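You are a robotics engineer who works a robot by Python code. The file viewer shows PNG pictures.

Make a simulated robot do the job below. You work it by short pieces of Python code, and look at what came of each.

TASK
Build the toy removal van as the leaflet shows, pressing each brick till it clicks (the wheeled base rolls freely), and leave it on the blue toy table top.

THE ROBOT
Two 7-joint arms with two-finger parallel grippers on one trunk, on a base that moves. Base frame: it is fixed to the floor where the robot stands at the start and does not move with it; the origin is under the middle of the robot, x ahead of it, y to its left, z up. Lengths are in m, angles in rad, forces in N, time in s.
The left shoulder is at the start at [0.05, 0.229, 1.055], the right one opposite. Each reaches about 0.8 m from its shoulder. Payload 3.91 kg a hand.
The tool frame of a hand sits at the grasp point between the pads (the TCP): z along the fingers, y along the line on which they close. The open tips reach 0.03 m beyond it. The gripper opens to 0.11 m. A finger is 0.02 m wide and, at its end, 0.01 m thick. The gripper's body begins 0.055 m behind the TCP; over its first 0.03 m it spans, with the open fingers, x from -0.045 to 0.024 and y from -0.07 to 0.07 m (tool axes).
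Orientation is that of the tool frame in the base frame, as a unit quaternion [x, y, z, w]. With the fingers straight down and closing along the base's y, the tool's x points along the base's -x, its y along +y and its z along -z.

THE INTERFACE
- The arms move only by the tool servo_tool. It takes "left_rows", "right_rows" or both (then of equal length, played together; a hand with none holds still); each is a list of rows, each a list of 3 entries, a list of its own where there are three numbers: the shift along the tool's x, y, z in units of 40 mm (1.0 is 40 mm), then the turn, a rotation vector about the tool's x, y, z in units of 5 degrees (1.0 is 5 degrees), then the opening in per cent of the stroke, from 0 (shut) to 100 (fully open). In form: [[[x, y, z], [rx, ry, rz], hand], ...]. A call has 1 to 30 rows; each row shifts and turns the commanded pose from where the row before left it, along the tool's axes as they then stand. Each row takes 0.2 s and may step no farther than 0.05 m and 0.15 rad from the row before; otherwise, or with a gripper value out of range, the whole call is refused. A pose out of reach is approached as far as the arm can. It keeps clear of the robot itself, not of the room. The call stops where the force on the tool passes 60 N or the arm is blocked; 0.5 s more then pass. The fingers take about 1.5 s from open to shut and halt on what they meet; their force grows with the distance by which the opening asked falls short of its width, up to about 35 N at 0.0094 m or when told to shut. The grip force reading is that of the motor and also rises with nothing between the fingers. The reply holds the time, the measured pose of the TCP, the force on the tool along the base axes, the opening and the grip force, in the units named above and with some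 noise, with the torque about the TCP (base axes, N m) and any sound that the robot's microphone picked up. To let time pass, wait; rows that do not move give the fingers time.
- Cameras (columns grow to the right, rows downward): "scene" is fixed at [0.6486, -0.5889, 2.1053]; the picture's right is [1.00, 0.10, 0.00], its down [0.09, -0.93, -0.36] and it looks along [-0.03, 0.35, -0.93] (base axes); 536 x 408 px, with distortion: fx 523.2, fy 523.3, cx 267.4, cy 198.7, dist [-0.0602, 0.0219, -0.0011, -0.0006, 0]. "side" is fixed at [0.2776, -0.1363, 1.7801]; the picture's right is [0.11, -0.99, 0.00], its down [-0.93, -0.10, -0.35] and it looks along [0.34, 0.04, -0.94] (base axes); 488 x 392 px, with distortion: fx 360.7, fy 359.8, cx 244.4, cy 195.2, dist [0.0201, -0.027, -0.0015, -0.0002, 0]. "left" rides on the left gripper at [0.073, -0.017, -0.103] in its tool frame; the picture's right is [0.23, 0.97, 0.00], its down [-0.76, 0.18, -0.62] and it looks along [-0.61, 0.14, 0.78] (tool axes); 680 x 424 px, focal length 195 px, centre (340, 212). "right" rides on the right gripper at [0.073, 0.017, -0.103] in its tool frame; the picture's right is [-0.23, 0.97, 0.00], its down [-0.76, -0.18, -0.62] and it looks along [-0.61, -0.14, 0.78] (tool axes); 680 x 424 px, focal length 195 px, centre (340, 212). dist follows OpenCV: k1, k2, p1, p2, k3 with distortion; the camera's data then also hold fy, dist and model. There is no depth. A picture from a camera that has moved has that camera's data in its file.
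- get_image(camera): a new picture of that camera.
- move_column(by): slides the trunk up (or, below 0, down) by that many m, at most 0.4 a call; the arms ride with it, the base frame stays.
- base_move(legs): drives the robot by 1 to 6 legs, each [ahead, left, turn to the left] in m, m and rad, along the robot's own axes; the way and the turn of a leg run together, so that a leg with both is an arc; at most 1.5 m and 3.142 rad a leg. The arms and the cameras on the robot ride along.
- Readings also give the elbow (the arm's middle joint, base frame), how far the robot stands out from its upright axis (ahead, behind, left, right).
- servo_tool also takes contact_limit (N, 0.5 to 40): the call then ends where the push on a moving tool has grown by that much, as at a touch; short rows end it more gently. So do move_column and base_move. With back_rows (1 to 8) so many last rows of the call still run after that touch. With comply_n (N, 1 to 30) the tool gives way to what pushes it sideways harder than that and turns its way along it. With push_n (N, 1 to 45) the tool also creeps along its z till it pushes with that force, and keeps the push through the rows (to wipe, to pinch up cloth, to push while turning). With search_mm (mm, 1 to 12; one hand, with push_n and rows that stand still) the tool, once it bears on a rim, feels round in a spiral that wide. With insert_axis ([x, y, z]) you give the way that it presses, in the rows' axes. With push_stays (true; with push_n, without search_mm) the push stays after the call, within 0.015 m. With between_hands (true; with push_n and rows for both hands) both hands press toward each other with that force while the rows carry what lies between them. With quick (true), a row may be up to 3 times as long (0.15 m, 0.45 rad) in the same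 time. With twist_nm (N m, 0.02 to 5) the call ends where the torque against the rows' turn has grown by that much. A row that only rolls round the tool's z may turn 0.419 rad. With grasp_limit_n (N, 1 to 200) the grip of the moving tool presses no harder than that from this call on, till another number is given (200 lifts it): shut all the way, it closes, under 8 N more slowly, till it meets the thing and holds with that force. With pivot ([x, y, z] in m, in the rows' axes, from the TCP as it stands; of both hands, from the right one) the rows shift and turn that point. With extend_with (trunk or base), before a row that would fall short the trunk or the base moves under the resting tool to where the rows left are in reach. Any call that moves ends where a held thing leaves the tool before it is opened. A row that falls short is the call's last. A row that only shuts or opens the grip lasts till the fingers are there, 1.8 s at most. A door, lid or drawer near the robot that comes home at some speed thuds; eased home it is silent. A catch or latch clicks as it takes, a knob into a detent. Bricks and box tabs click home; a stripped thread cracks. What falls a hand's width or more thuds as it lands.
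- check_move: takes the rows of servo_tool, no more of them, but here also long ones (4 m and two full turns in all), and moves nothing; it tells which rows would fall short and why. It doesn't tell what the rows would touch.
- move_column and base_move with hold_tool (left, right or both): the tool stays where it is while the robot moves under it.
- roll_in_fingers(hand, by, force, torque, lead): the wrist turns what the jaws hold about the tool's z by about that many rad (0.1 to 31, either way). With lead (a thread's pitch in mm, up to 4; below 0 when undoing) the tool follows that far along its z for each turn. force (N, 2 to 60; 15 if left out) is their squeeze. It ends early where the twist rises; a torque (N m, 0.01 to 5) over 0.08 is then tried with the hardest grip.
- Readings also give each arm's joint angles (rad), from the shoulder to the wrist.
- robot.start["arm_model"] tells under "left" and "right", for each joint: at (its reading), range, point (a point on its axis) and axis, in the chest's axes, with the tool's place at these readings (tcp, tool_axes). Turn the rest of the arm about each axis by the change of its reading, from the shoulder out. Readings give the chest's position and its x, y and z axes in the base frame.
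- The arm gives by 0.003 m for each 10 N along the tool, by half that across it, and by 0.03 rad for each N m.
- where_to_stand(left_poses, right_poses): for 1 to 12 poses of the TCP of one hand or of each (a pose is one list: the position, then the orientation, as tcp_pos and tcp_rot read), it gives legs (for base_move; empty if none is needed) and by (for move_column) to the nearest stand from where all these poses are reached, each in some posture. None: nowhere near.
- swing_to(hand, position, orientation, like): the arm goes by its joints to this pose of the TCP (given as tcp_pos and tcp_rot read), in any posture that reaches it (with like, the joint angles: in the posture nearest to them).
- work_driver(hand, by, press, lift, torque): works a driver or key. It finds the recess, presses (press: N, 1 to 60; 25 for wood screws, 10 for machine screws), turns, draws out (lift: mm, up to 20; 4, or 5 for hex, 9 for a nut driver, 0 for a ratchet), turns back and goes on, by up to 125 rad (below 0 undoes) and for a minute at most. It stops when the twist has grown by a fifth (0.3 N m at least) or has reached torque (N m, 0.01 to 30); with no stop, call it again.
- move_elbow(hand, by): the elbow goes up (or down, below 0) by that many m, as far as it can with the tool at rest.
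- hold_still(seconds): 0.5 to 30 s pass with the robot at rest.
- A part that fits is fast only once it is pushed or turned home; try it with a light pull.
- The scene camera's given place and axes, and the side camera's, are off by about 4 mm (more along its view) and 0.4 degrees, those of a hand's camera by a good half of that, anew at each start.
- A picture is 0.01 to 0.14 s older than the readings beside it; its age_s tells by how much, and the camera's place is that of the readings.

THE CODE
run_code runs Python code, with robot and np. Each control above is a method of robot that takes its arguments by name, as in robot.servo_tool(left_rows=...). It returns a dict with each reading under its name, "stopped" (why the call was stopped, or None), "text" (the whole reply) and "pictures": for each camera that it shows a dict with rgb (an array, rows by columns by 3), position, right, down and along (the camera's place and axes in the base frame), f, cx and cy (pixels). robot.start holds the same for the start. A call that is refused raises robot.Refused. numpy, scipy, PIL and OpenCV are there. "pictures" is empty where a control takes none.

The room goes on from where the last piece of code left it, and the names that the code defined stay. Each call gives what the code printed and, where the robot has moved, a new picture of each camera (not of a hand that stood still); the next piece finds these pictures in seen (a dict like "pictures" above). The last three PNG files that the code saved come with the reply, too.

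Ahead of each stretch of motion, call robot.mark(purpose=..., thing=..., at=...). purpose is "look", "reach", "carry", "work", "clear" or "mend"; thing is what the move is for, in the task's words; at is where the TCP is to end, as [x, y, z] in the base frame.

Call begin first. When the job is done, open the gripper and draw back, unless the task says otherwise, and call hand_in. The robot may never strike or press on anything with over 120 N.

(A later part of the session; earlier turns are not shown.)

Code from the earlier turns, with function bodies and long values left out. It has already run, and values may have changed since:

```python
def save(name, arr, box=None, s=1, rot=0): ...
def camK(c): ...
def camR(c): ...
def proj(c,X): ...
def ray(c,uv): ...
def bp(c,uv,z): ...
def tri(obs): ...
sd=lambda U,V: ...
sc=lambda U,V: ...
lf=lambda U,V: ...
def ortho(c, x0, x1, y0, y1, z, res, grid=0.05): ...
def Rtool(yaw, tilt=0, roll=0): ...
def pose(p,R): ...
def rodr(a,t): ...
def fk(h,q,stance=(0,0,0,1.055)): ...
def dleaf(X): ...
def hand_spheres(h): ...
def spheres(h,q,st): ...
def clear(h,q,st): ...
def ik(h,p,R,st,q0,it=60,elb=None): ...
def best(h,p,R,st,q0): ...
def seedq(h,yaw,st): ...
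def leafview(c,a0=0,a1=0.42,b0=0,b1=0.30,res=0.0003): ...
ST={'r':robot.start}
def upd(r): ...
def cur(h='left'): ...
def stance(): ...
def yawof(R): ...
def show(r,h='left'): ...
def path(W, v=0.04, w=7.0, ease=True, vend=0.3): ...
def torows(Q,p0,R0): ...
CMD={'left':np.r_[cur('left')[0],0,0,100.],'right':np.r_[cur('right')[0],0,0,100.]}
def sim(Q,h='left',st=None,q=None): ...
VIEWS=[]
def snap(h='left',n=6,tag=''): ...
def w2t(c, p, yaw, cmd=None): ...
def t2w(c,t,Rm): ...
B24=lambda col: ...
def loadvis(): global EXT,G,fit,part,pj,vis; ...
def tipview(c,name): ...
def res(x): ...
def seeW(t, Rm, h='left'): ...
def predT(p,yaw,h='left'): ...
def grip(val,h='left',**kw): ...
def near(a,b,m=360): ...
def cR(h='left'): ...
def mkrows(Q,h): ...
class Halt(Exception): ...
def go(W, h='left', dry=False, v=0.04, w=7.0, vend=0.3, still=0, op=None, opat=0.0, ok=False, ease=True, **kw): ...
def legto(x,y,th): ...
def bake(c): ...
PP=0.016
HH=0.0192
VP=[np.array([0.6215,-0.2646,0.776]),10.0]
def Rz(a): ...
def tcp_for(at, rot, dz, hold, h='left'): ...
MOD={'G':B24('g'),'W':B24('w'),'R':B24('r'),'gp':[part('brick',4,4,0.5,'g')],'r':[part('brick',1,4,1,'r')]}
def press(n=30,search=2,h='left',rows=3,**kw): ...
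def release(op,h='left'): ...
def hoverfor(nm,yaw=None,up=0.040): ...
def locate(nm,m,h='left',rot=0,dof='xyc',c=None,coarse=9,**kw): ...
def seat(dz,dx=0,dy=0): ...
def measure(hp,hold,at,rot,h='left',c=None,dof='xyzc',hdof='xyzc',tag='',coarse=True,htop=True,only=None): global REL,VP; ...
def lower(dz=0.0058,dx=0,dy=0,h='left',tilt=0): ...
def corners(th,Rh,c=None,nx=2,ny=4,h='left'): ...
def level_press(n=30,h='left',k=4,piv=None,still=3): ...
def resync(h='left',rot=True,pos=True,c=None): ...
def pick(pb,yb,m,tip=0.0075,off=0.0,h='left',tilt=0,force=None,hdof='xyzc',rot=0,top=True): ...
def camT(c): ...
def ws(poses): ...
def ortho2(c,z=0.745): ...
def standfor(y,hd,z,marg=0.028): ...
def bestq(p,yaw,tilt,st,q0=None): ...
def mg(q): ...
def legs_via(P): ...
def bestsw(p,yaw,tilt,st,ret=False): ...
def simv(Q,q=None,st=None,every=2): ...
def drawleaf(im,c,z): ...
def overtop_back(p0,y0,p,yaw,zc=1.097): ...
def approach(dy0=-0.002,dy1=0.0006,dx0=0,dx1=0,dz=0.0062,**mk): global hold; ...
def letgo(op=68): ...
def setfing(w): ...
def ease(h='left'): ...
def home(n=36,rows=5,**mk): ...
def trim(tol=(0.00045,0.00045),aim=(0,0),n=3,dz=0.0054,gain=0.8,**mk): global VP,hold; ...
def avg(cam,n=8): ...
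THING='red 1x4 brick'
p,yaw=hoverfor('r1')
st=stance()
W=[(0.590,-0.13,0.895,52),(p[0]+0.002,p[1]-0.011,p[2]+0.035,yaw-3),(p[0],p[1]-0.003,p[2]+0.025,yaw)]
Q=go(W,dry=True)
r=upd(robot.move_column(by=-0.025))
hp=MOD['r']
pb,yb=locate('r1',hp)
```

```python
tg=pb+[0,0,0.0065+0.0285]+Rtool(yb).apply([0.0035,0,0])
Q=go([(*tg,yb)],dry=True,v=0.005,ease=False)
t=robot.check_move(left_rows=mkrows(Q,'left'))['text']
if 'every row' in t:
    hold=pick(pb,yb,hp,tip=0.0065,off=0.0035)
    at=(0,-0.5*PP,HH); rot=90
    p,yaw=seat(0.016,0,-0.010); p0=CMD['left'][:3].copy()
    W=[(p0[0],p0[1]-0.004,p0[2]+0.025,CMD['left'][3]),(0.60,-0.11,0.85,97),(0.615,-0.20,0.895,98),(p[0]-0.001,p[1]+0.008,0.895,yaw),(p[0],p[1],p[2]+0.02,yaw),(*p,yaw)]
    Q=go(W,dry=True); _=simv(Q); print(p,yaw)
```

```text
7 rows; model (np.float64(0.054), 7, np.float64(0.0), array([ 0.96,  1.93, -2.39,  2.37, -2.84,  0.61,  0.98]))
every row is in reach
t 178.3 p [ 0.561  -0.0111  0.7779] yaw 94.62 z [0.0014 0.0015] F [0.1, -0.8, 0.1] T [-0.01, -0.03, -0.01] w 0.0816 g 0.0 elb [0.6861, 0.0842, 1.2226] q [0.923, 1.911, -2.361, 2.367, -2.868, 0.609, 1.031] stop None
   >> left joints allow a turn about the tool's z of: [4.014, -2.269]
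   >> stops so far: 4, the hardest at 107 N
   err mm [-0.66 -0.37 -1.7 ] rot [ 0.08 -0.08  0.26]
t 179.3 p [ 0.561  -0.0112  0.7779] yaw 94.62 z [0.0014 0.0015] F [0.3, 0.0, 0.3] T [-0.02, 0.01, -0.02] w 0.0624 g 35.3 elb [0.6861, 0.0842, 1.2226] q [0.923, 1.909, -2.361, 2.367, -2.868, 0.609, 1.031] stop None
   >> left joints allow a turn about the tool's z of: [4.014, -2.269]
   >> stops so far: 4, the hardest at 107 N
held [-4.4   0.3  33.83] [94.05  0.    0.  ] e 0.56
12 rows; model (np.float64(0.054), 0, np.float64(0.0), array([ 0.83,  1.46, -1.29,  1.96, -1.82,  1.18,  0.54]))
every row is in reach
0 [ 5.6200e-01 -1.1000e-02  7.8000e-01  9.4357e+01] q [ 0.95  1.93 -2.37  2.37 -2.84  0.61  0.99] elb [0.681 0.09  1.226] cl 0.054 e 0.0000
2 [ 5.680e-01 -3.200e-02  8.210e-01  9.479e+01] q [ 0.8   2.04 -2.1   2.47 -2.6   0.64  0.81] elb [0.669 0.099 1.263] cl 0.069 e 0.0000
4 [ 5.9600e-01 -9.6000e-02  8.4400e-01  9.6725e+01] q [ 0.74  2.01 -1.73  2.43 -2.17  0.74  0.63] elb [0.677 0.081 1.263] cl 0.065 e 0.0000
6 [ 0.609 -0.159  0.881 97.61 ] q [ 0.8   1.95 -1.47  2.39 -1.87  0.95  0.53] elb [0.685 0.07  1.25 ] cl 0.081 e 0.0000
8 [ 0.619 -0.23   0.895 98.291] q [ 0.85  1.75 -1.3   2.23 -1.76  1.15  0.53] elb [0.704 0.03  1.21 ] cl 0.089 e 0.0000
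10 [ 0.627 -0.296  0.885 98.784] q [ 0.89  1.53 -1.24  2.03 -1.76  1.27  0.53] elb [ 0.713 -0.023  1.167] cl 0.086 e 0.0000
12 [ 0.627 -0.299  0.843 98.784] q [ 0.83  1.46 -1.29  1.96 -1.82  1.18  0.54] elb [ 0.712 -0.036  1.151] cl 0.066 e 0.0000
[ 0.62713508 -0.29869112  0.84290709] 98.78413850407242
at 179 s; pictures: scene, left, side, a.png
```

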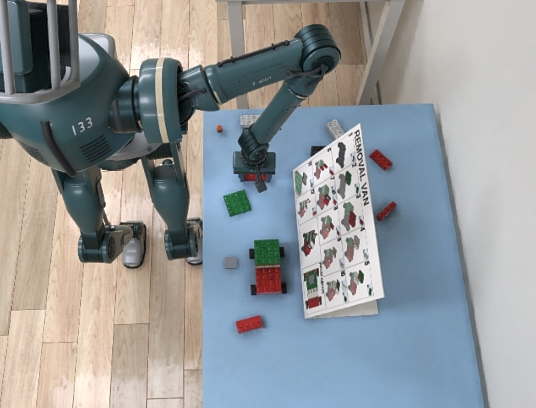

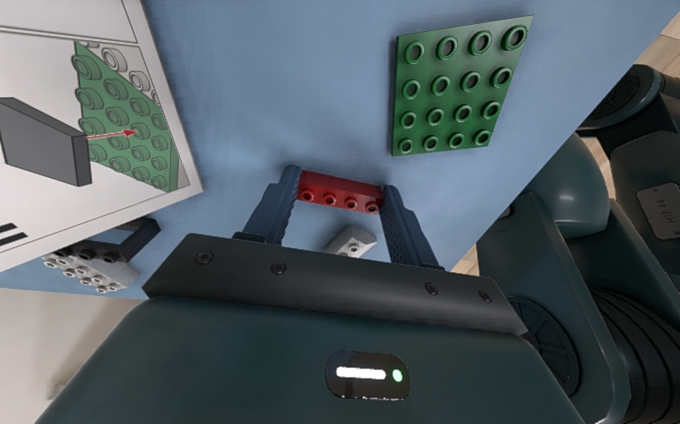

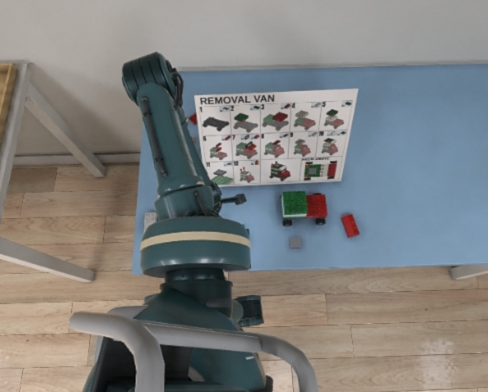

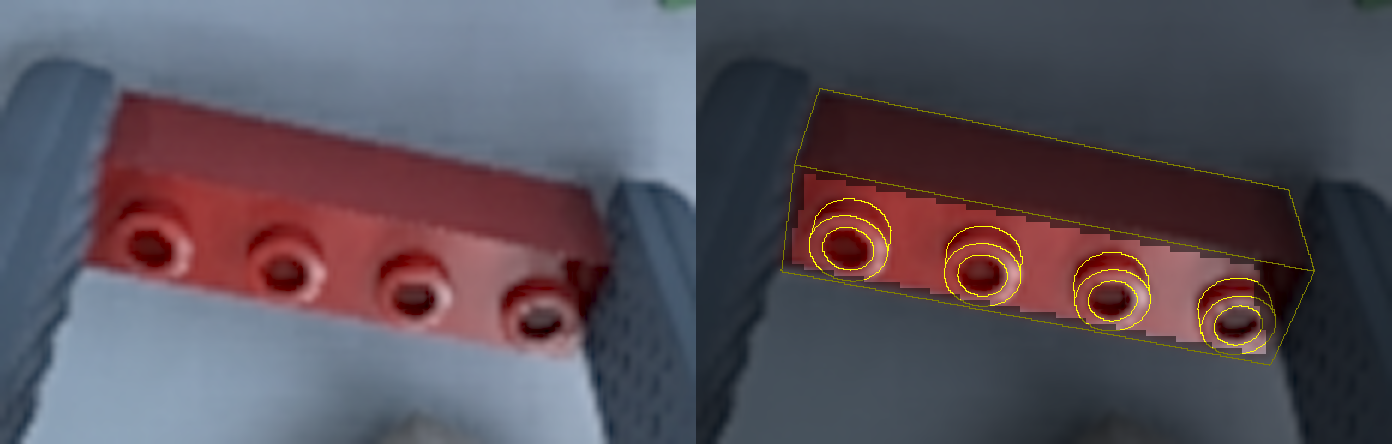

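```python
robot.mark(purpose='carry',thing=THING,at=list(p))
go(W)
hold=measure(hp,hold,at,rot,tag=THING+' hover',coarse=9)
```

```text
t 182.1 p [ 0.6283 -0.2983  0.8421] yaw 98.76 z [-0.0043  0.0011] F [-0.1, 0.3, 0.0] T [-0.01, -0.02, -0.01] w 0.0624 g 34.6 elb [0.7109, -0.035, 1.1495] q [0.792, 1.466, -1.243, 1.958, -1.819, 1.189, 0.525] stop None
   >> left joints allow a turn about the tool's z of: [3.491, -2.443]
   >> stops so far: 4, the hardest at 107 N
   err mm [ 1.16  0.39 -0.81] rot [ 0.06  0.25 -0.02]
van [ 0.6201 -0.2724  0.7746] [8.9 0.  0. ] moved [-3.43  4.19  0.7 ] e 0.64
held [-4.48  0.36 34.19] e 0.61  off its seat (van axes, mm) [  2.54 -14.59  14.94] angles [-0.  0.  0.]
at 182 s; pictures: scene, left, side, a.png, b.png
```

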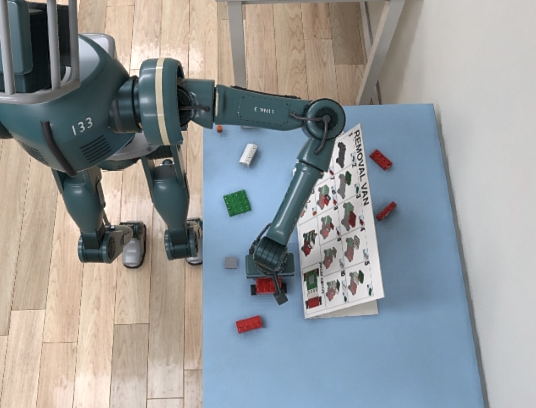

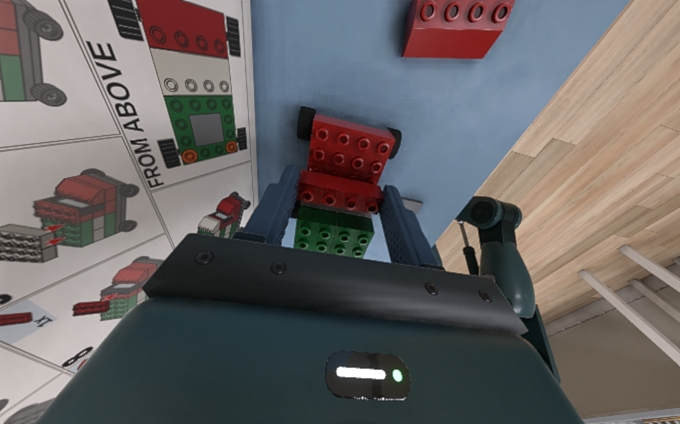

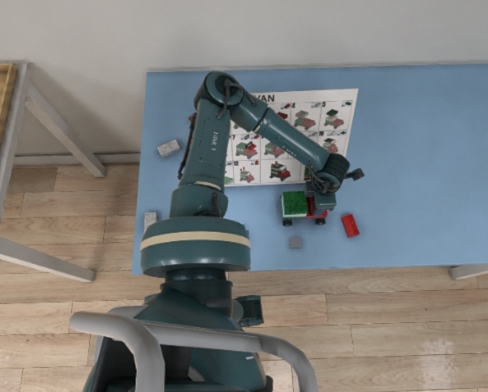

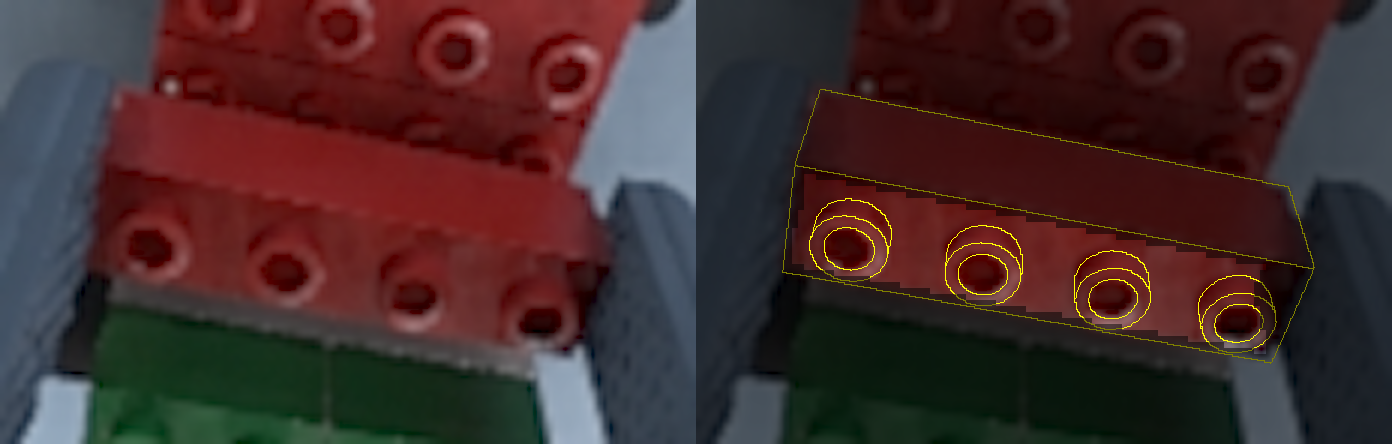

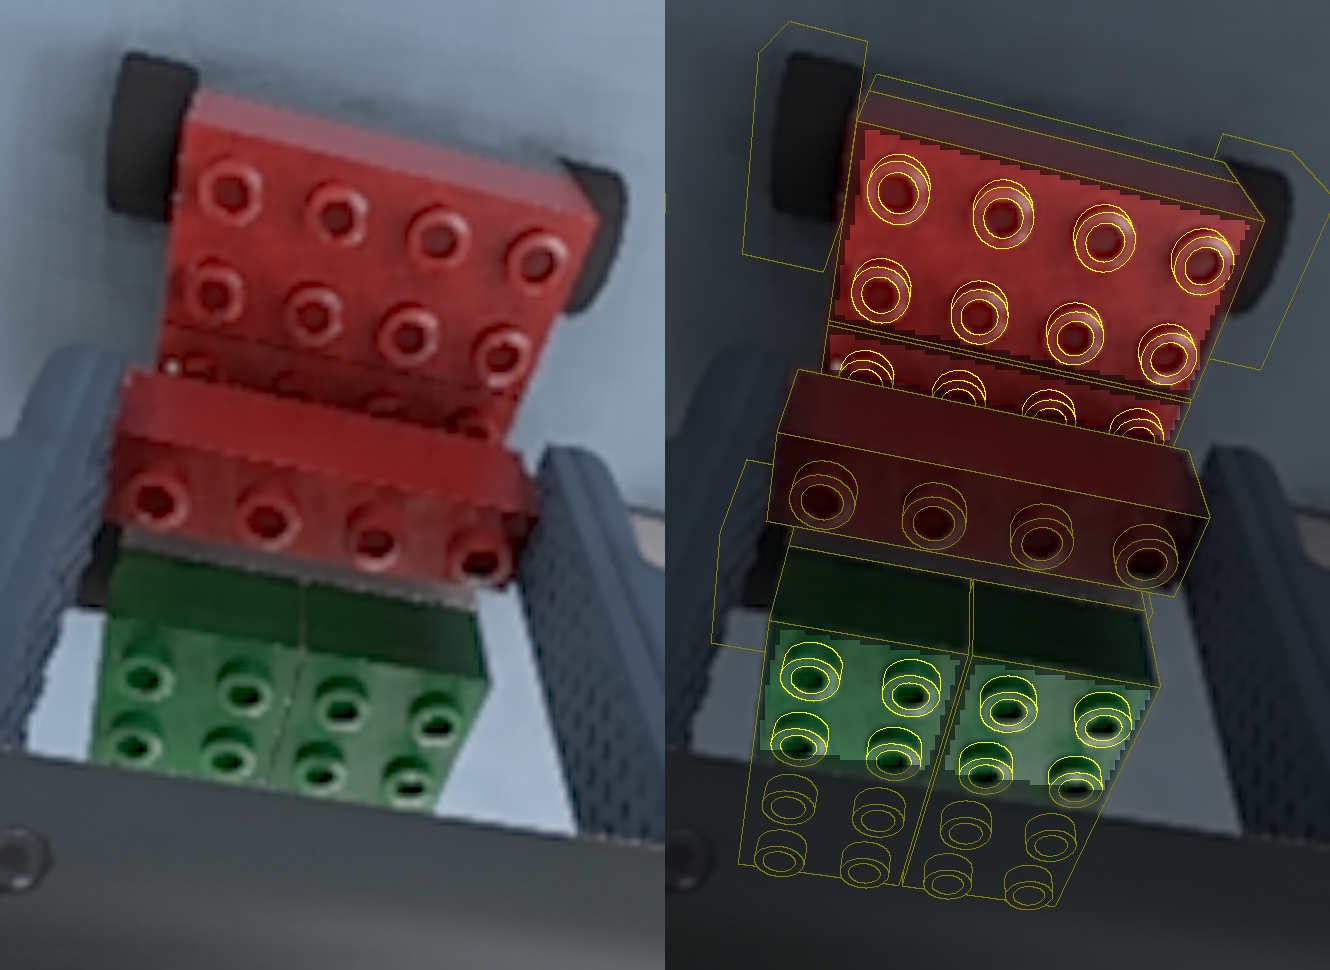

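```python
hold[0][1]=0.0001
approach(-0.003,0.0006,dz=0.0058,hdof='xzc')
if trim(tol=(.0004,.00055),n=3,hdof='xzc'): ok=home(30,6,hdof='xzc')
```

```text
t 184.0 p [ 0.6233 -0.2847  0.8329] yaw 98.76 z [-0.0043  0.0011] F [-0.2, 0.0, -1.1] T [0.01, -0.01, 0.01] w 0.0624 g 34.5 elb [0.7123, -0.0298, 1.1526] q [0.757, 1.489, -1.264, 1.991, -1.847, 1.141, 0.552] stop None
   >> left joints allow a turn about the tool's z of: [3.491, -2.443]
   >> stops so far: 4, the hardest at 107 N
   err mm [ 1.28 -0.58 -0.86] rot [ 0.06  0.25 -0.03]
van [ 0.6196 -0.2719  0.7757] [8.96 0.   0.  ] moved [-0.47  0.55  1.14] e 0.64
held [-3.65  0.1  32.99] e 0.75  off its seat (van axes, mm) [ 0.37 -0.84  5.86] angles [-0.3  0.   0. ]
t 184.4 p [ 0.621  -0.2827  0.8329] yaw 99.24 z [-0.003   0.0026] F [0.2, 0.2, -0.4] T [0.01, -0.05, -0.02] w 0.0624 g 35.5 elb [0.7123, -0.0298, 1.1526] q [0.756, 1.491, -1.264, 1.997, -1.85, 1.14, 0.565] stop None
   >> left joints allow a turn about the tool's z of: [3.491, -2.443]
   >> stops so far: 4, the hardest at 107 N
   err mm [-0.61  0.8  -0.86] rot [0.15 0.17 0.15]
van [ 0.6204 -0.2715  0.7757] [8.79 0.   0.  ] moved [0.76 0.38 0.03] e 0.64
held [-3.68  0.1  33.03] e 0.75  off its seat (van axes, mm) [-0.72 -0.39  5.78] angles [0.18 0.   0.  ]
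t 184.7 p [ 0.6211 -0.2826  0.8328] yaw 99.24 z [-0.003   0.0026] F [1.3, 0.5, 0.6] T [-0.01, -0.02, 0.0] w 0.0624 g 34.5 elb [0.7123, -0.0298, 1.1526] q [0.756, 1.491, -1.265, 1.997, -1.848, 1.14, 0.564] stop None
   >> left joints allow a turn about the tool's z of: [3.491, -2.443]
   >> stops so far: 4, the hardest at 107 N
   err mm [-1.04  0.5  -0.96] rot [0.15 0.17 0.15]
van [ 0.6208 -0.2711  0.7758] [8.78 0.   0.  ] moved [0.47 0.39 0.09] e 0.63
held [-3.68  0.1  33.02] e 0.76  off its seat (van axes, mm) [-0.67 -0.4   5.72] angles [0.15 0.   0.  ]
t 185.2 p [ 0.6238 -0.2829  0.8322] yaw 99.24 z [-0.0015  0.0013] F [0.5, -1.2, 1.7] T [0.02, -0.06, -0.02] w 0.0624 g 34.7 elb [0.7139, -0.0285, 1.1551] q [0.754, 1.492, -1.265, 1.998, -1.852, 1.138, 0.567] stop None
   >> left joints allow a turn about the tool's z of: [3.491, -2.443]
   >> stops so far: 4, the hardest at 107 N
   err mm [ 1.18 -0.2  -1.56] rot [0.07 0.09 0.15]
van [ 0.6212 -0.2706  0.7764] [8.73 0.   0.  ] moved [0.34 0.47 0.61] e 0.62
held [-3.52  0.1  32.81] e 0.76  off its seat (van axes, mm) [-0.53 -0.66  5.32] angles [0.15 0.   0.  ]
at 185 s; pictures: scene, left, side, a.png, b.png
```

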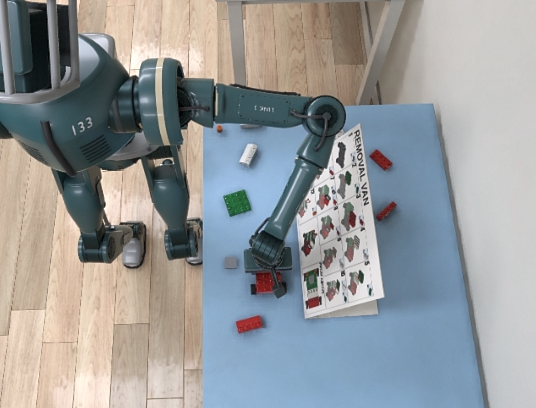

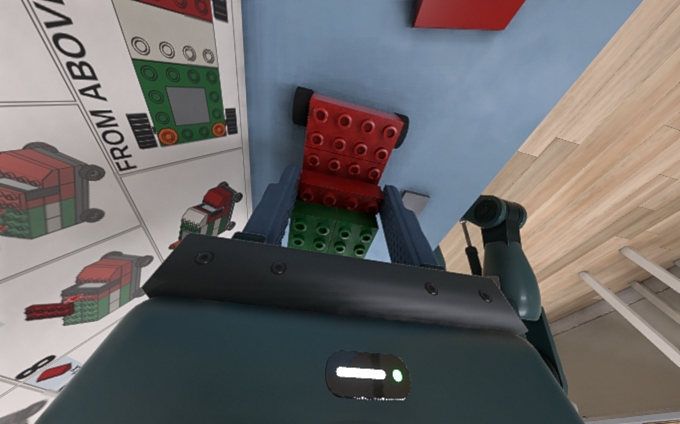

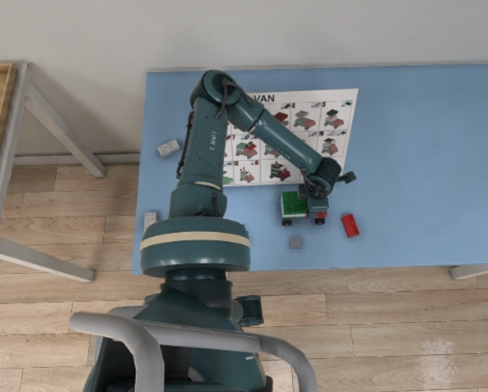

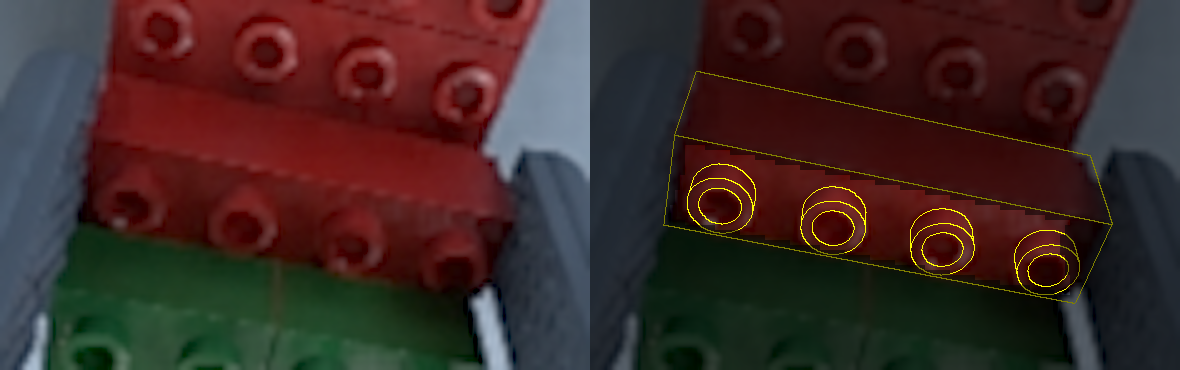

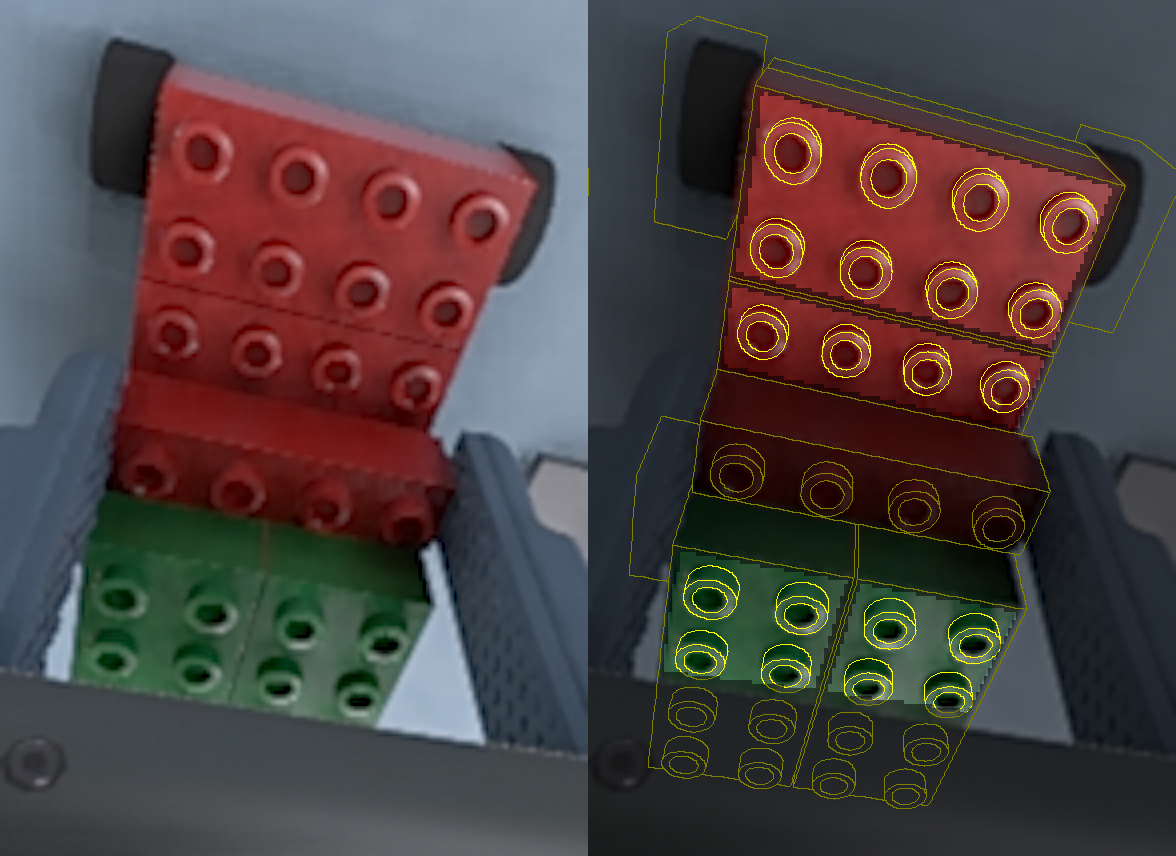

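```python
hold=(np.array([-0.00445,0.0002,0.0341]),(Rtool(0).inv()*Rz(-0.15)).as_matrix())
hold=measure(hp,hold,at,rot,c=VIEWS[-1],hdof='',coarse=3)
if trim(tol=(.0004,.00055),n=2,hdof='',dz=0.0058): ok=home(30,6,hdof='')
```

```text
van [ 0.6212 -0.2706  0.7765] [8.72 0.   0.  ] moved [ 0.02 -0.    0.01] e 0.63
held [-4.45  0.2  34.1 ] e 0.00  off its seat (van axes, mm) [-0.65  0.28  4.01] angles [0.23 0.   0.  ]
t 185.8 p [ 0.6236 -0.2824  0.8311] yaw 99.24 z [-0.003   0.0026] F [0.1, 0.2, -0.5] T [0.01, -0.01, 0.0] w 0.0624 g 34.2 elb [0.7146, -0.0251, 1.154] q [0.754, 1.496, -1.265, 1.998, -1.847, 1.138, 0.562] stop None
   >> left joints allow a turn about the tool's z of: [3.491, -2.443]
   >> stops so far: 4, the hardest at 107 N
   err mm [ 0.43  0.45 -3.92] rot [0.15 0.17 0.15]
van [ 0.6208 -0.2709  0.7769] [8.8 0.  0. ] moved [-0.37 -0.27  0.44] e 0.63
held [-4.45  0.2  34.1 ] e 0.00  off its seat (van axes, mm) [0.26 0.26 4.82] angles [0.14 0.   0.  ]
t 187.2 p [ 0.6221 -0.2858  0.8291] yaw 99.17 z [ 0.002  -0.0069] F [3.2, 0.0, 29.4] T [0.21, 0.1, -0.06] w 0.0624 g 35.1 elb [0.7115, -0.029, 1.1497] q [0.745, 1.477, -1.264, 1.976, -1.859, 1.126, 0.56] stop None
   >> left joints allow a turn about the tool's z of: [3.491, -2.443]
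   >> heard: click
   >> stops so far: 4, the hardest at 107 N
   moved mm [-1.5 -3.4 -2. ] [1.4, -0.18, 19.11]
van [ 0.6195 -0.2742  0.7799] [8.87 0.   0.  ] moved [-1.34 -3.37  3.  ] e 0.65
held [-4.45  0.2  34.1 ] e 0.00  off its seat (van axes, mm) [ 0.1   0.26 -0.18] angles [0.07 0.   0.  ]
CLICK
at 187 s; pictures: scene, left, side, b.png
```

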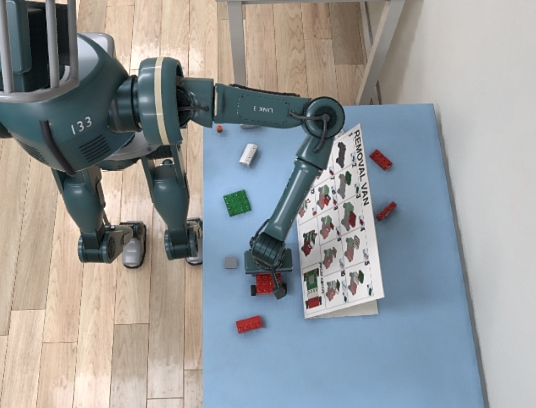

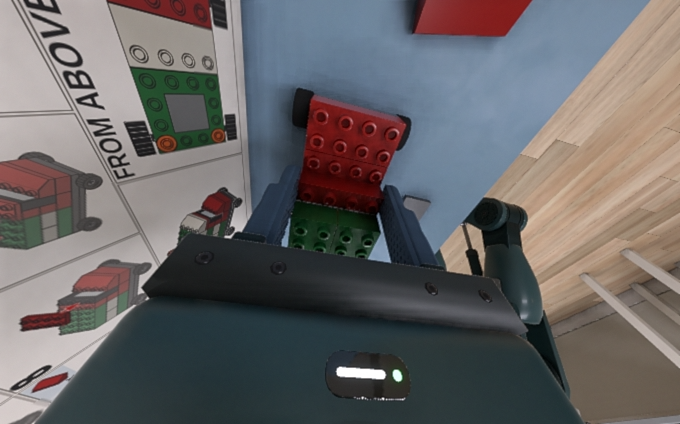

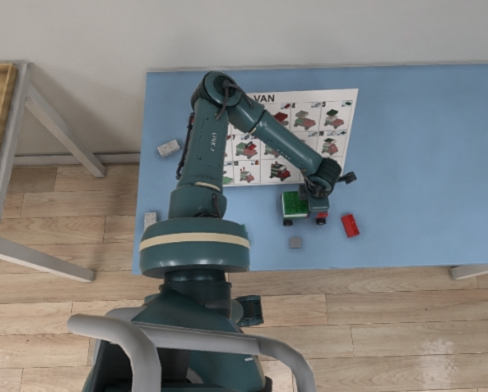

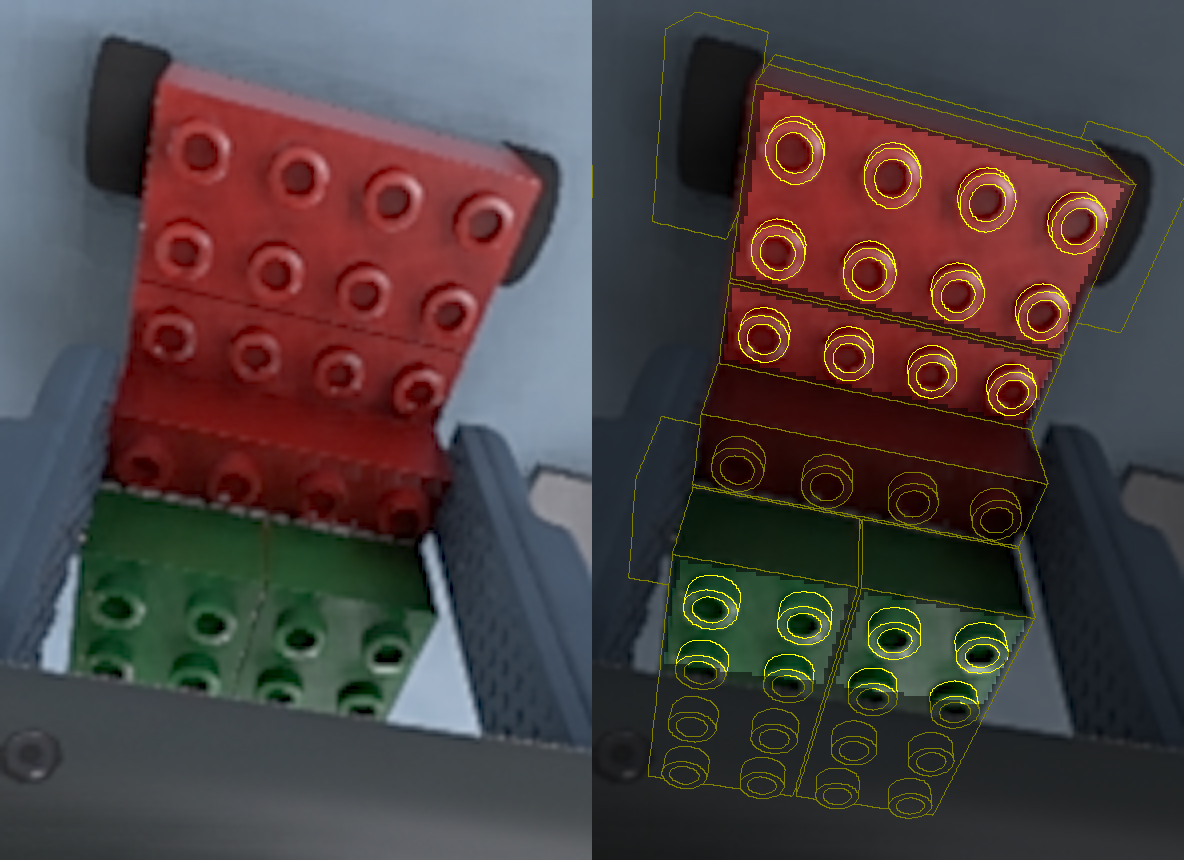

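```python
letgo(68); VP[0][2]=0.776
p,yaw=hoverfor('r2'); p0=CMD['left'][:3].copy()
W=[(p0[0],p0[1]-0.001,0.885,CMD['left'][3]),(0.675,-0.24,1.02,105),(0.79,-0.16,1.095,116),(0.90,-0.09,1.085,128),(0.945,-0.07,0.98,yaw)]
Q=go(W,dry=True); q=simv(Q)
Q2=path([list(W[-1])+[0,0],[*p,yaw,0,0],[p[0],p[1],0.781,yaw,0,0]],0.03); _=simv(Q2,q=q,every=1)
```

```text
t 187.8 p [ 0.6233 -0.2831  0.8284] yaw 99.24 z [-0.0013 -0.0015] F [-1.3, 0.0, 2.9] T [-0.02, -0.14, -0.04] w 0.0624 g 34.7 elb [0.7096, -0.026, 1.1535] q [0.744, 1.487, -1.265, 1.99, -1.861, 1.126, 0.565] stop None
   >> left joints allow a turn about the tool's z of: [3.491, -2.443]
   >> stops so far: 4, the hardest at 107 N
   moved mm [ 1.2  2.7 -0.7] [1.41, 0.58, 14.06]
t 188.5 p [ 0.6228 -0.282   0.8263] yaw 99.33 z [ 0.0015 -0.0013] F [-0.5, 0.4, 0.1] T [0.01, -0.01, 0.0] w 0.0744 g 0.0 elb [0.7113, -0.0313, 1.1506] q [0.74, 1.484, -1.267, 1.99, -1.866, 1.122, 0.571] stop None
   >> left joints allow a turn about the tool's z of: [3.491, -2.443]
   >> stops so far: 4, the hardest at 107 N
18 rows; model (np.float64(0.048), 15, np.float64(0.0), array([ 1.08,  1.91, -1.42,  1.08, -1.28,  1.38, -0.17]))
every row is in reach
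0 [ 0.623 -0.282  0.826 99.092] q [ 0.74  1.49 -1.27  1.99 -1.87  1.12  0.57] elb [ 0.712 -0.029  1.152] cl 0.059 e 0.0000
2 [ 0.623 -0.283  0.879 99.092] q [ 0.81  1.56 -1.2   2.07 -1.77  1.24  0.55] elb [ 0.712 -0.015  1.171] cl 0.085 e 0.0000
4 [  0.637  -0.271   0.952 100.778] q [ 0.91  1.69 -1.1   2.13 -1.6   1.38  0.5 ] elb [0.707 0.016 1.2  ] cl 0.107 e 0.0000
6 [  0.671  -0.243   1.014 104.541] q [ 0.99  1.85 -1.02  2.11 -1.45  1.49  0.4 ] elb [0.694 0.056 1.227] cl 0.106 e 0.0000
8 [  0.717  -0.209   1.063 109.102] q [ 1.04  1.98 -0.97  2.   -1.34  1.58  0.26] elb [0.677 0.089 1.245] cl 0.086 e 0.0000
10 [  0.775  -0.17    1.093 114.485] q [ 1.06  2.06 -0.97  1.82 -1.31  1.65  0.12] elb [0.665 0.108 1.254] cl 0.059 e 0.0000
12 [  0.838  -0.128   1.093 120.758] q [ 1.06  2.08 -1.03  1.59 -1.33  1.64 -0.03] elb [0.661 0.113 1.257] cl 0.062 e 0.0000
14 [ 9.02000e-01 -8.90000e-02  1.08400e+00  1.28373e+02] q [ 1.04  2.03 -1.08  1.3  -1.35  1.64 -0.15] elb [0.67  0.1   1.251] cl 0.050 e 0.0000
16 [ 9.37000e-01 -7.20000e-02  1.02200e+00  1.34745e+02] q [ 1.06  1.95 -1.28  1.14 -1.33  1.49 -0.17] elb [0.681 0.085 1.233] cl 0.056 e 0.0000
18 [ 9.45000e-01 -7.00000e-02  9.80000e-01  1.37316e+02] q [ 1.08  1.91 -1.42  1.08 -1.28  1.38 -0.17] elb [0.687 0.076 1.223] cl 0.058 e 0.0000
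0 [ 9.45000e-01 -7.00000e-02  9.80000e-01  1.37316e+02] q [ 1.08  1.91 -1.42  1.08 -1.28  1.38 -0.17] elb [0.687 0.076 1.223] cl 0.058 e 0.0000
1 [ 9.43000e-01 -7.00000e-02  9.67000e-01  1.37316e+02] q [ 1.09  1.9  -1.46  1.09 -1.27  1.34 -0.16] elb [0.688 0.075 1.221] cl 0.050 e 0.0000
2 [ 9.41000e-01 -7.00000e-02  9.44000e-01  1.37316e+02] q [ 1.1   1.89 -1.54  1.1  -1.24  1.27 -0.16] elb [0.689 0.072 1.217] cl 0.041 e 0.0000
3 [ 9.38000e-01 -7.10000e-02  9.18000e-01  1.37316e+02] q [ 1.1   1.86 -1.63  1.1  -1.2   1.19 -0.17] elb [0.692 0.067 1.211] cl 0.038 e 0.0000
4 [ 9.36000e-01 -7.10000e-02  8.91000e-01  1.37316e+02] q [ 1.11  1.83 -1.72  1.08 -1.15  1.12 -0.18] elb [0.695 0.059 1.205] cl 0.040 e 0.0000
5 [ 9.35000e-01 -7.10000e-02  8.64000e-01  1.37316e+02] q [ 1.11  1.79 -1.81  1.05 -1.09  1.04 -0.21] elb [0.699 0.049 1.197] cl 0.051 e 0.0000
6 [ 9.34000e-01 -7.10000e-02  8.37000e-01  1.37316e+02] q [ 1.11  1.73 -1.92  1.   -1.    0.97 -0.25] elb [0.703 0.035 1.188] cl 0.046 e 0.0000
7 [ 9.34000e-01 -7.10000e-02  8.11000e-01  1.37316e+02] q [ 1.1   1.66 -2.02  0.95 -0.88  0.9  -0.3 ] elb [0.707 0.019 1.178] cl 0.030 e 0.0000
8 [ 9.34000e-01 -7.10000e-02  7.93000e-01  1.37316e+02] q [ 1.08  1.6  -2.1   0.89 -0.76  0.86 -0.36] elb [0.71  0.004 1.168] cl 0.018 e 0.0000
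9 [ 9.34000e-01 -7.10000e-02  7.81000e-01  1.37316e+02] q [ 1.05  1.56 -2.15  0.86 -0.67  0.83 -0.41] elb [ 0.711 -0.005  1.162] cl 0.011 e 0.0000
at 188 s; pictures: scene, left, side
```

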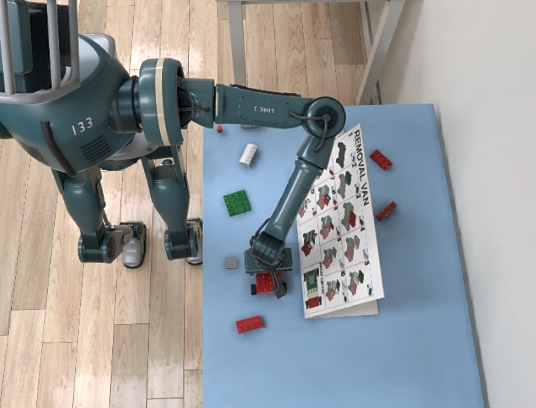

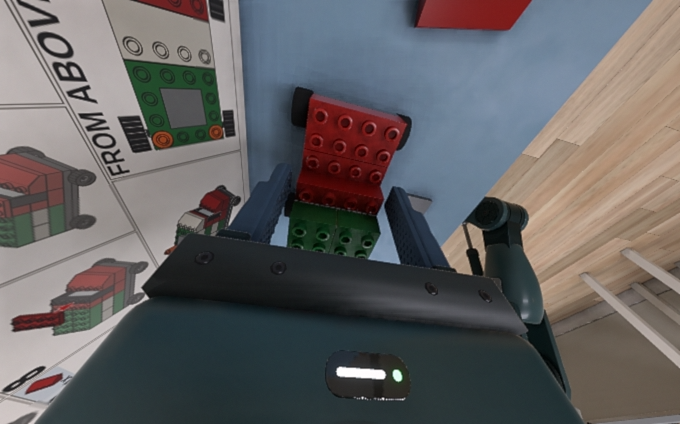

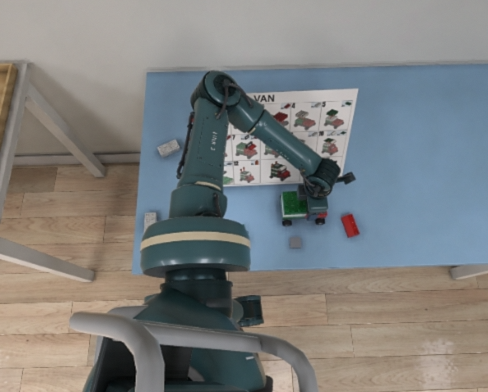

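```python
robot.mark(purpose='reach',thing=THING,at=list(p))
r=go(W,op=74,opat=0.3)
q=np.array(r['left_joint angles']); print('clear',clear('left',q,stance()))
Q2=go([(*p,yaw),(p[0],p[1],0.781,yaw)],dry=True,v=0.03); _=simv(Q2,every=1)
```

```text
t 192.5 p [ 0.9453 -0.0711  0.9811] yaw 137.29 z [-0.0052 -0.0023] F [0.4, 1.0, 0.0] T [0.01, -0.05, 0.0] w 0.0813 g 0.0 elb [0.69, 0.0746, 1.2265] q [1.079, 1.899, -1.419, 1.075, -1.274, 1.374, -0.171] stop None
   >> left joints allow a turn about the tool's z of: [2.793, -3.142]
   >> stops so far: 4, the hardest at 107 N
   err mm [ 0.3 -1.1  1.1] rot [-0.13  0.3  -0.02]
clear 0.05820619239790026
9 rows; model (np.float64(0.011), 9, np.float64(0.0), array([ 1.03,  1.55, -2.14,  0.84, -0.65,  0.83, -0.41]))
every row is in reach
0 [ 9.45000e-01 -7.00000e-02  9.80000e-01  1.37316e+02] q [ 1.08  1.9  -1.42  1.08 -1.28  1.37 -0.16] elb [0.688 0.076 1.225] cl 0.058 e 0.0000
1 [ 9.43000e-01 -7.00000e-02  9.67000e-01  1.37316e+02] q [ 1.08  1.9  -1.46  1.09 -1.26  1.33 -0.16] elb [0.688 0.075 1.223] cl 0.050 e 0.0000
2 [ 9.41000e-01 -7.00000e-02  9.44000e-01  1.37316e+02] q [ 1.09  1.88 -1.54  1.1  -1.23  1.26 -0.16] elb [0.69  0.072 1.219] cl 0.041 e 0.0000
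3 [ 9.38000e-01 -7.10000e-02  9.18000e-01  1.37316e+02] q [ 1.09  1.86 -1.63  1.09 -1.19  1.19 -0.17] elb [0.693 0.067 1.214] cl 0.038 e 0.0000
4 [ 9.36000e-01 -7.10000e-02  8.91000e-01  1.37316e+02] q [ 1.1   1.82 -1.72  1.07 -1.15  1.11 -0.18] elb [0.696 0.059 1.207] cl 0.040 e 0.0000
5 [ 9.35000e-01 -7.10000e-02  8.64000e-01  1.37316e+02] q [ 1.1   1.78 -1.81  1.04 -1.08  1.03 -0.21] elb [0.7   0.048 1.199] cl 0.051 e 0.0000
6 [ 9.34000e-01 -7.10000e-02  8.37000e-01  1.37316e+02] q [ 1.1   1.72 -1.91  1.   -0.99  0.96 -0.25] elb [0.704 0.034 1.19 ] cl 0.046 e 0.0000
7 [ 9.34000e-01 -7.10000e-02  8.11000e-01  1.37316e+02] q [ 1.08  1.65 -2.02  0.94 -0.86  0.89 -0.31] elb [0.708 0.018 1.179] cl 0.030 e 0.0000
8 [ 9.34000e-01 -7.10000e-02  7.93000e-01  1.37316e+02] q [ 1.06  1.59 -2.1   0.88 -0.74  0.85 -0.37] elb [0.71  0.003 1.169] cl 0.018 e 0.0000
9 [ 9.34000e-01 -7.10000e-02  7.81000e-01  1.37316e+02] q [ 1.03  1.55 -2.14  0.84 -0.65  0.83 -0.41] elb [ 0.711 -0.007  1.162] cl 0.011 e 0.0000
at 192 s; pictures: scene, left, side
```

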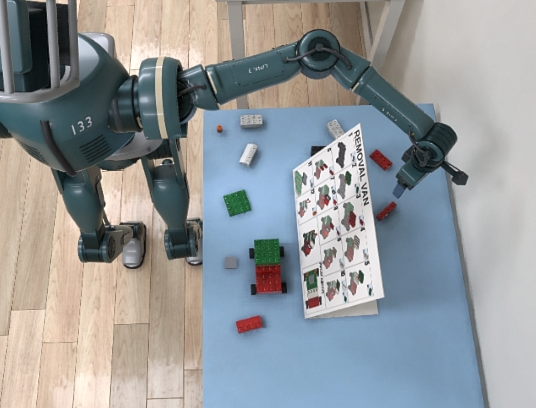

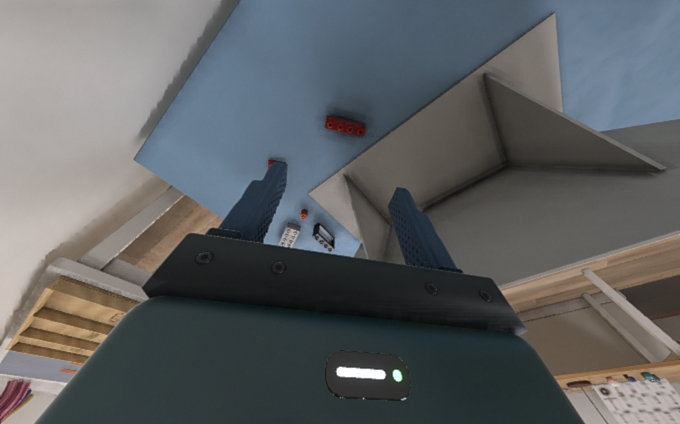

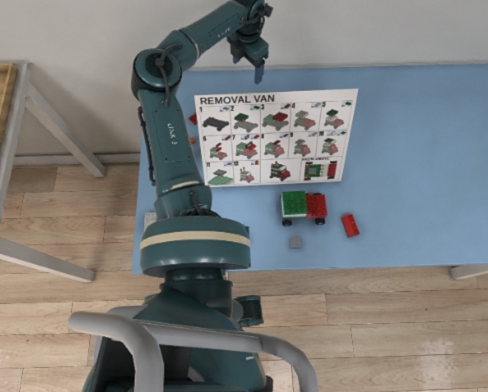

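```python
cB=snap('left',tag='behind leaflet high')
p,yaw=hoverfor('r2'); p=p+Rtool(yaw).apply([0.0035,0,0])
r=go([(0.94,-0.072,0.90,yaw),(*p,yaw)],v=0.03)
q=np.array(r['left_joint angles']); print('clear',clear('left',q,stance()))
hp=MOD['r']; pb,yb=locate('r2',hp)
tg=pb+[0,0,0.008+0.0285]+Rtool(yb).apply([0.0035,0,0])
Q=go([(*tg,yb)],dry=True,v=0.005,ease=False)
```

```text
t 194.5 p [ 0.9365 -0.0731  0.8114] yaw 137.29 z [-0.0052 -0.0023] F [0.5, -0.6, 0.3] T [-0.01, 0.02, 0.01] w 0.0813 g 0.1 elb [0.7076, 0.0077, 1.178] q [1.051, 1.634, -2.004, 0.908, -0.829, 0.904, -0.335] stop None
   >> left joints allow a turn about the tool's z of: [2.618, -3.316]
   >> stops so far: 4, the hardest at 107 N
   err mm [ 0.29  0.14 -0.1 ] rot [-0.13  0.3  -0.02]
clear 0.031004571353941565
r2 at [ 0.9328 -0.0732  0.7433] yaw 137.61 e 0.63 free z [ 0.9329 -0.0732  0.7436] gap 0.26
7 rows; model (np.float64(0.01), 7, np.float64(0.0), array([ 0.98,  1.53, -2.09,  0.82, -0.64,  0.84, -0.41]))
every row is in reach
at 194 s; pictures: scene, left, side, a.png
```

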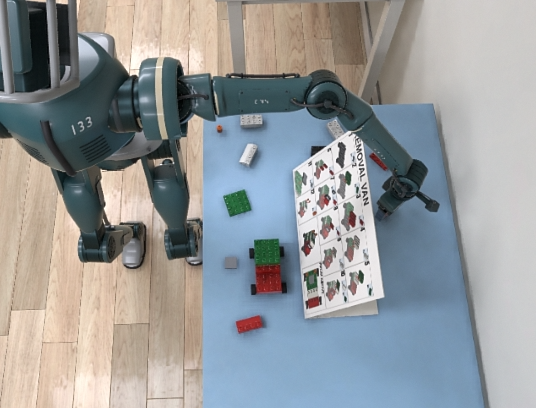

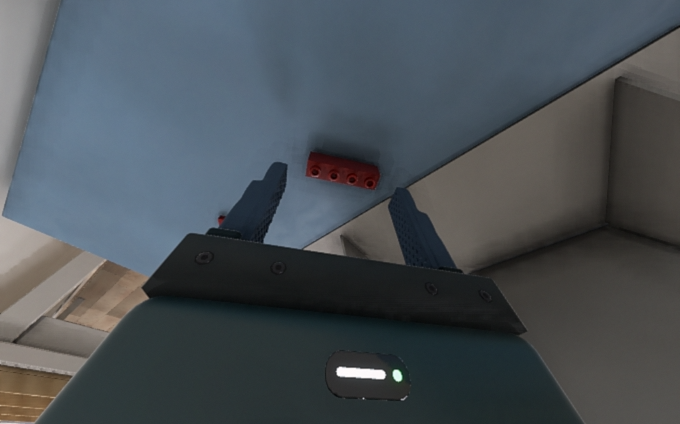

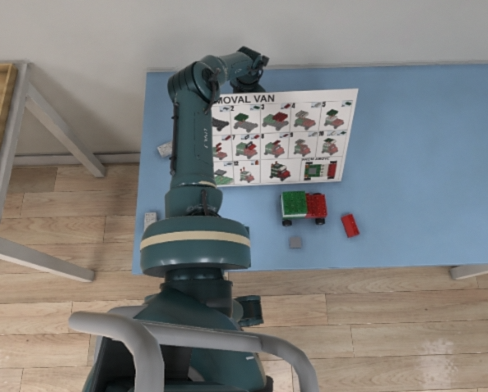

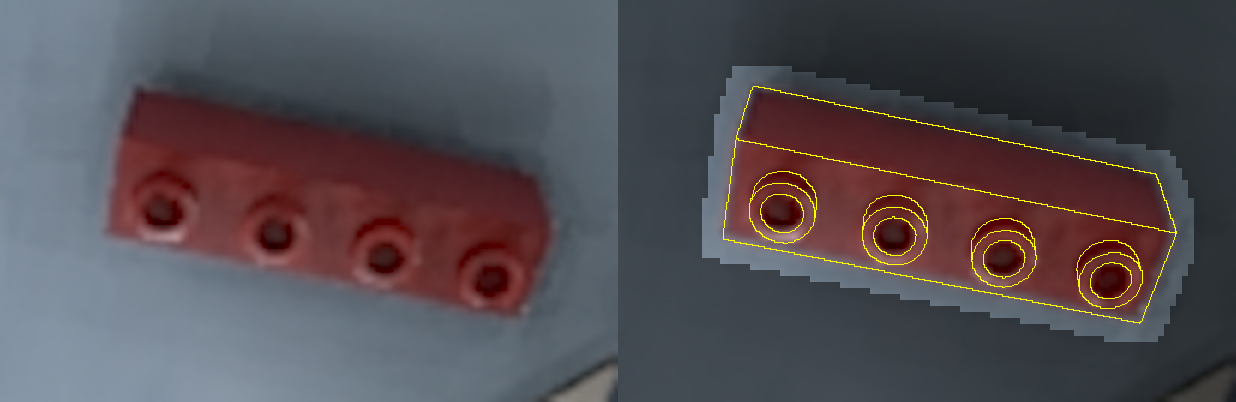

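```python
hold=pick(pb,yb,hp,tip=0.009,off=0.0035)
print('clear',clear('left',np.array(ST['r']['left_joint angles']),stance()))
at=(0,-0.5*PP,2*HH); rot=90
p,yaw=seat(0.016,0,-0.010); p0=CMD['left'][:3].copy()
W=[(p0[0]+0.003,p0[1],p0[2]+0.07,CMD['left'][3]),(0.945,-0.075,0.99,135),(0.90,-0.095,1.09,128),(0.79,-0.17,1.10,116),(0.675,-0.27,1.02,104),(p[0]+0.002,p[1],p[2]+0.04,yaw),(*p,yaw)]
Q=go(W,dry=True); _=simv(Q,every=3)
```

```text
t 196.3 p [ 0.9341 -0.0745  0.7801] yaw 137.70 z [-0.0063  0.0003] F [0.2, -0.2, 0.3] T [0.0, -0.04, 0.02] w 0.0813 g 0.1 elb [0.7112, -0.0106, 1.1622] q [0.969, 1.538, -2.079, 0.827, -0.642, 0.84, -0.408] stop None
   >> left joints allow a turn about the tool's z of: [2.618, -3.316]
   >> stops so far: 4, the hardest at 107 N
   err mm [-1.31  1.04 -0.71] rot [0.02 0.36 0.09]
t 197.5 p [ 0.9341 -0.0746  0.7799] yaw 137.70 z [-0.0063  0.0003] F [-0.3, -0.2, 0.4] T [0.02, 0.01, -0.01] w 0.0624 g 35.1 elb [0.7085, -0.0106, 1.16] q [0.969, 1.538, -2.079, 0.827, -0.641, 0.84, -0.408] stop None
   >> left joints allow a turn about the tool's z of: [2.618, -3.316]
   >> stops so far: 4, the hardest at 107 N
held [-3.05  0.17 36.95] [137.58   0.     0.  ] e 0.64
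clear 0.010430149249541741
22 rows; model (np.float64(0.011), 0, np.float64(0.0), array([ 0.87,  1.5 , -1.27,  2.01, -1.79,  1.23,  0.55]))
every row is in reach
0 [ 9.35000e-01 -7.60000e-02  7.81000e-01  1.37605e+02] q [ 0.97  1.54 -2.08  0.83 -0.65  0.84 -0.4 ] elb [ 0.711 -0.01   1.16 ] cl 0.011 e 0.0000
3 [ 9.400e-01 -7.600e-02  8.750e-01  1.375e+02] q [ 1.15  1.78 -1.8   1.03 -1.13  1.09 -0.2 ] elb [0.7   0.049 1.197] cl 0.049 e 0.0000
6 [ 9.45000e-01 -7.50000e-02  9.92000e-01  1.34927e+02] q [ 1.16  1.89 -1.4   1.08 -1.35  1.44 -0.19] elb [0.688 0.077 1.218] cl 0.063 e 0.0000
9 [ 8.97000e-01 -9.70000e-02  1.09100e+00  1.27573e+02] q [ 1.14  1.99 -1.08  1.32 -1.43  1.7  -0.12] elb [0.674 0.101 1.238] cl 0.053 e 0.0000
12 [  0.8    -0.162   1.1   117.07 ] q [ 1.17  2.   -1.01  1.72 -1.38  1.73  0.09] elb [0.672 0.105 1.238] cl 0.059 e 0.0000
15 [  0.718  -0.235   1.065 108.397] q [ 1.14  1.84 -0.99  1.94 -1.41  1.67  0.31] elb [0.693 0.063 1.222] cl 0.091 e 0.0000
18 [  0.651  -0.283   0.984 101.46 ] q [ 1.04  1.66 -1.1   2.06 -1.56  1.5   0.46] elb [0.709 0.011 1.196] cl 0.113 e 0.0000
21 [ 0.623 -0.295  0.884 98.896] q [ 0.9   1.52 -1.25  2.03 -1.76  1.27  0.54] elb [ 0.712 -0.023  1.167] cl 0.089 e 0.0000
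22 [ 0.623 -0.295  0.867 98.896] q [ 0.87  1.5  -1.27  2.01 -1.79  1.23  0.55] elb [ 0.712 -0.028  1.161] cl 0.081 e 0.0000
at 198 s; pictures: scene, left, side, a.png
```

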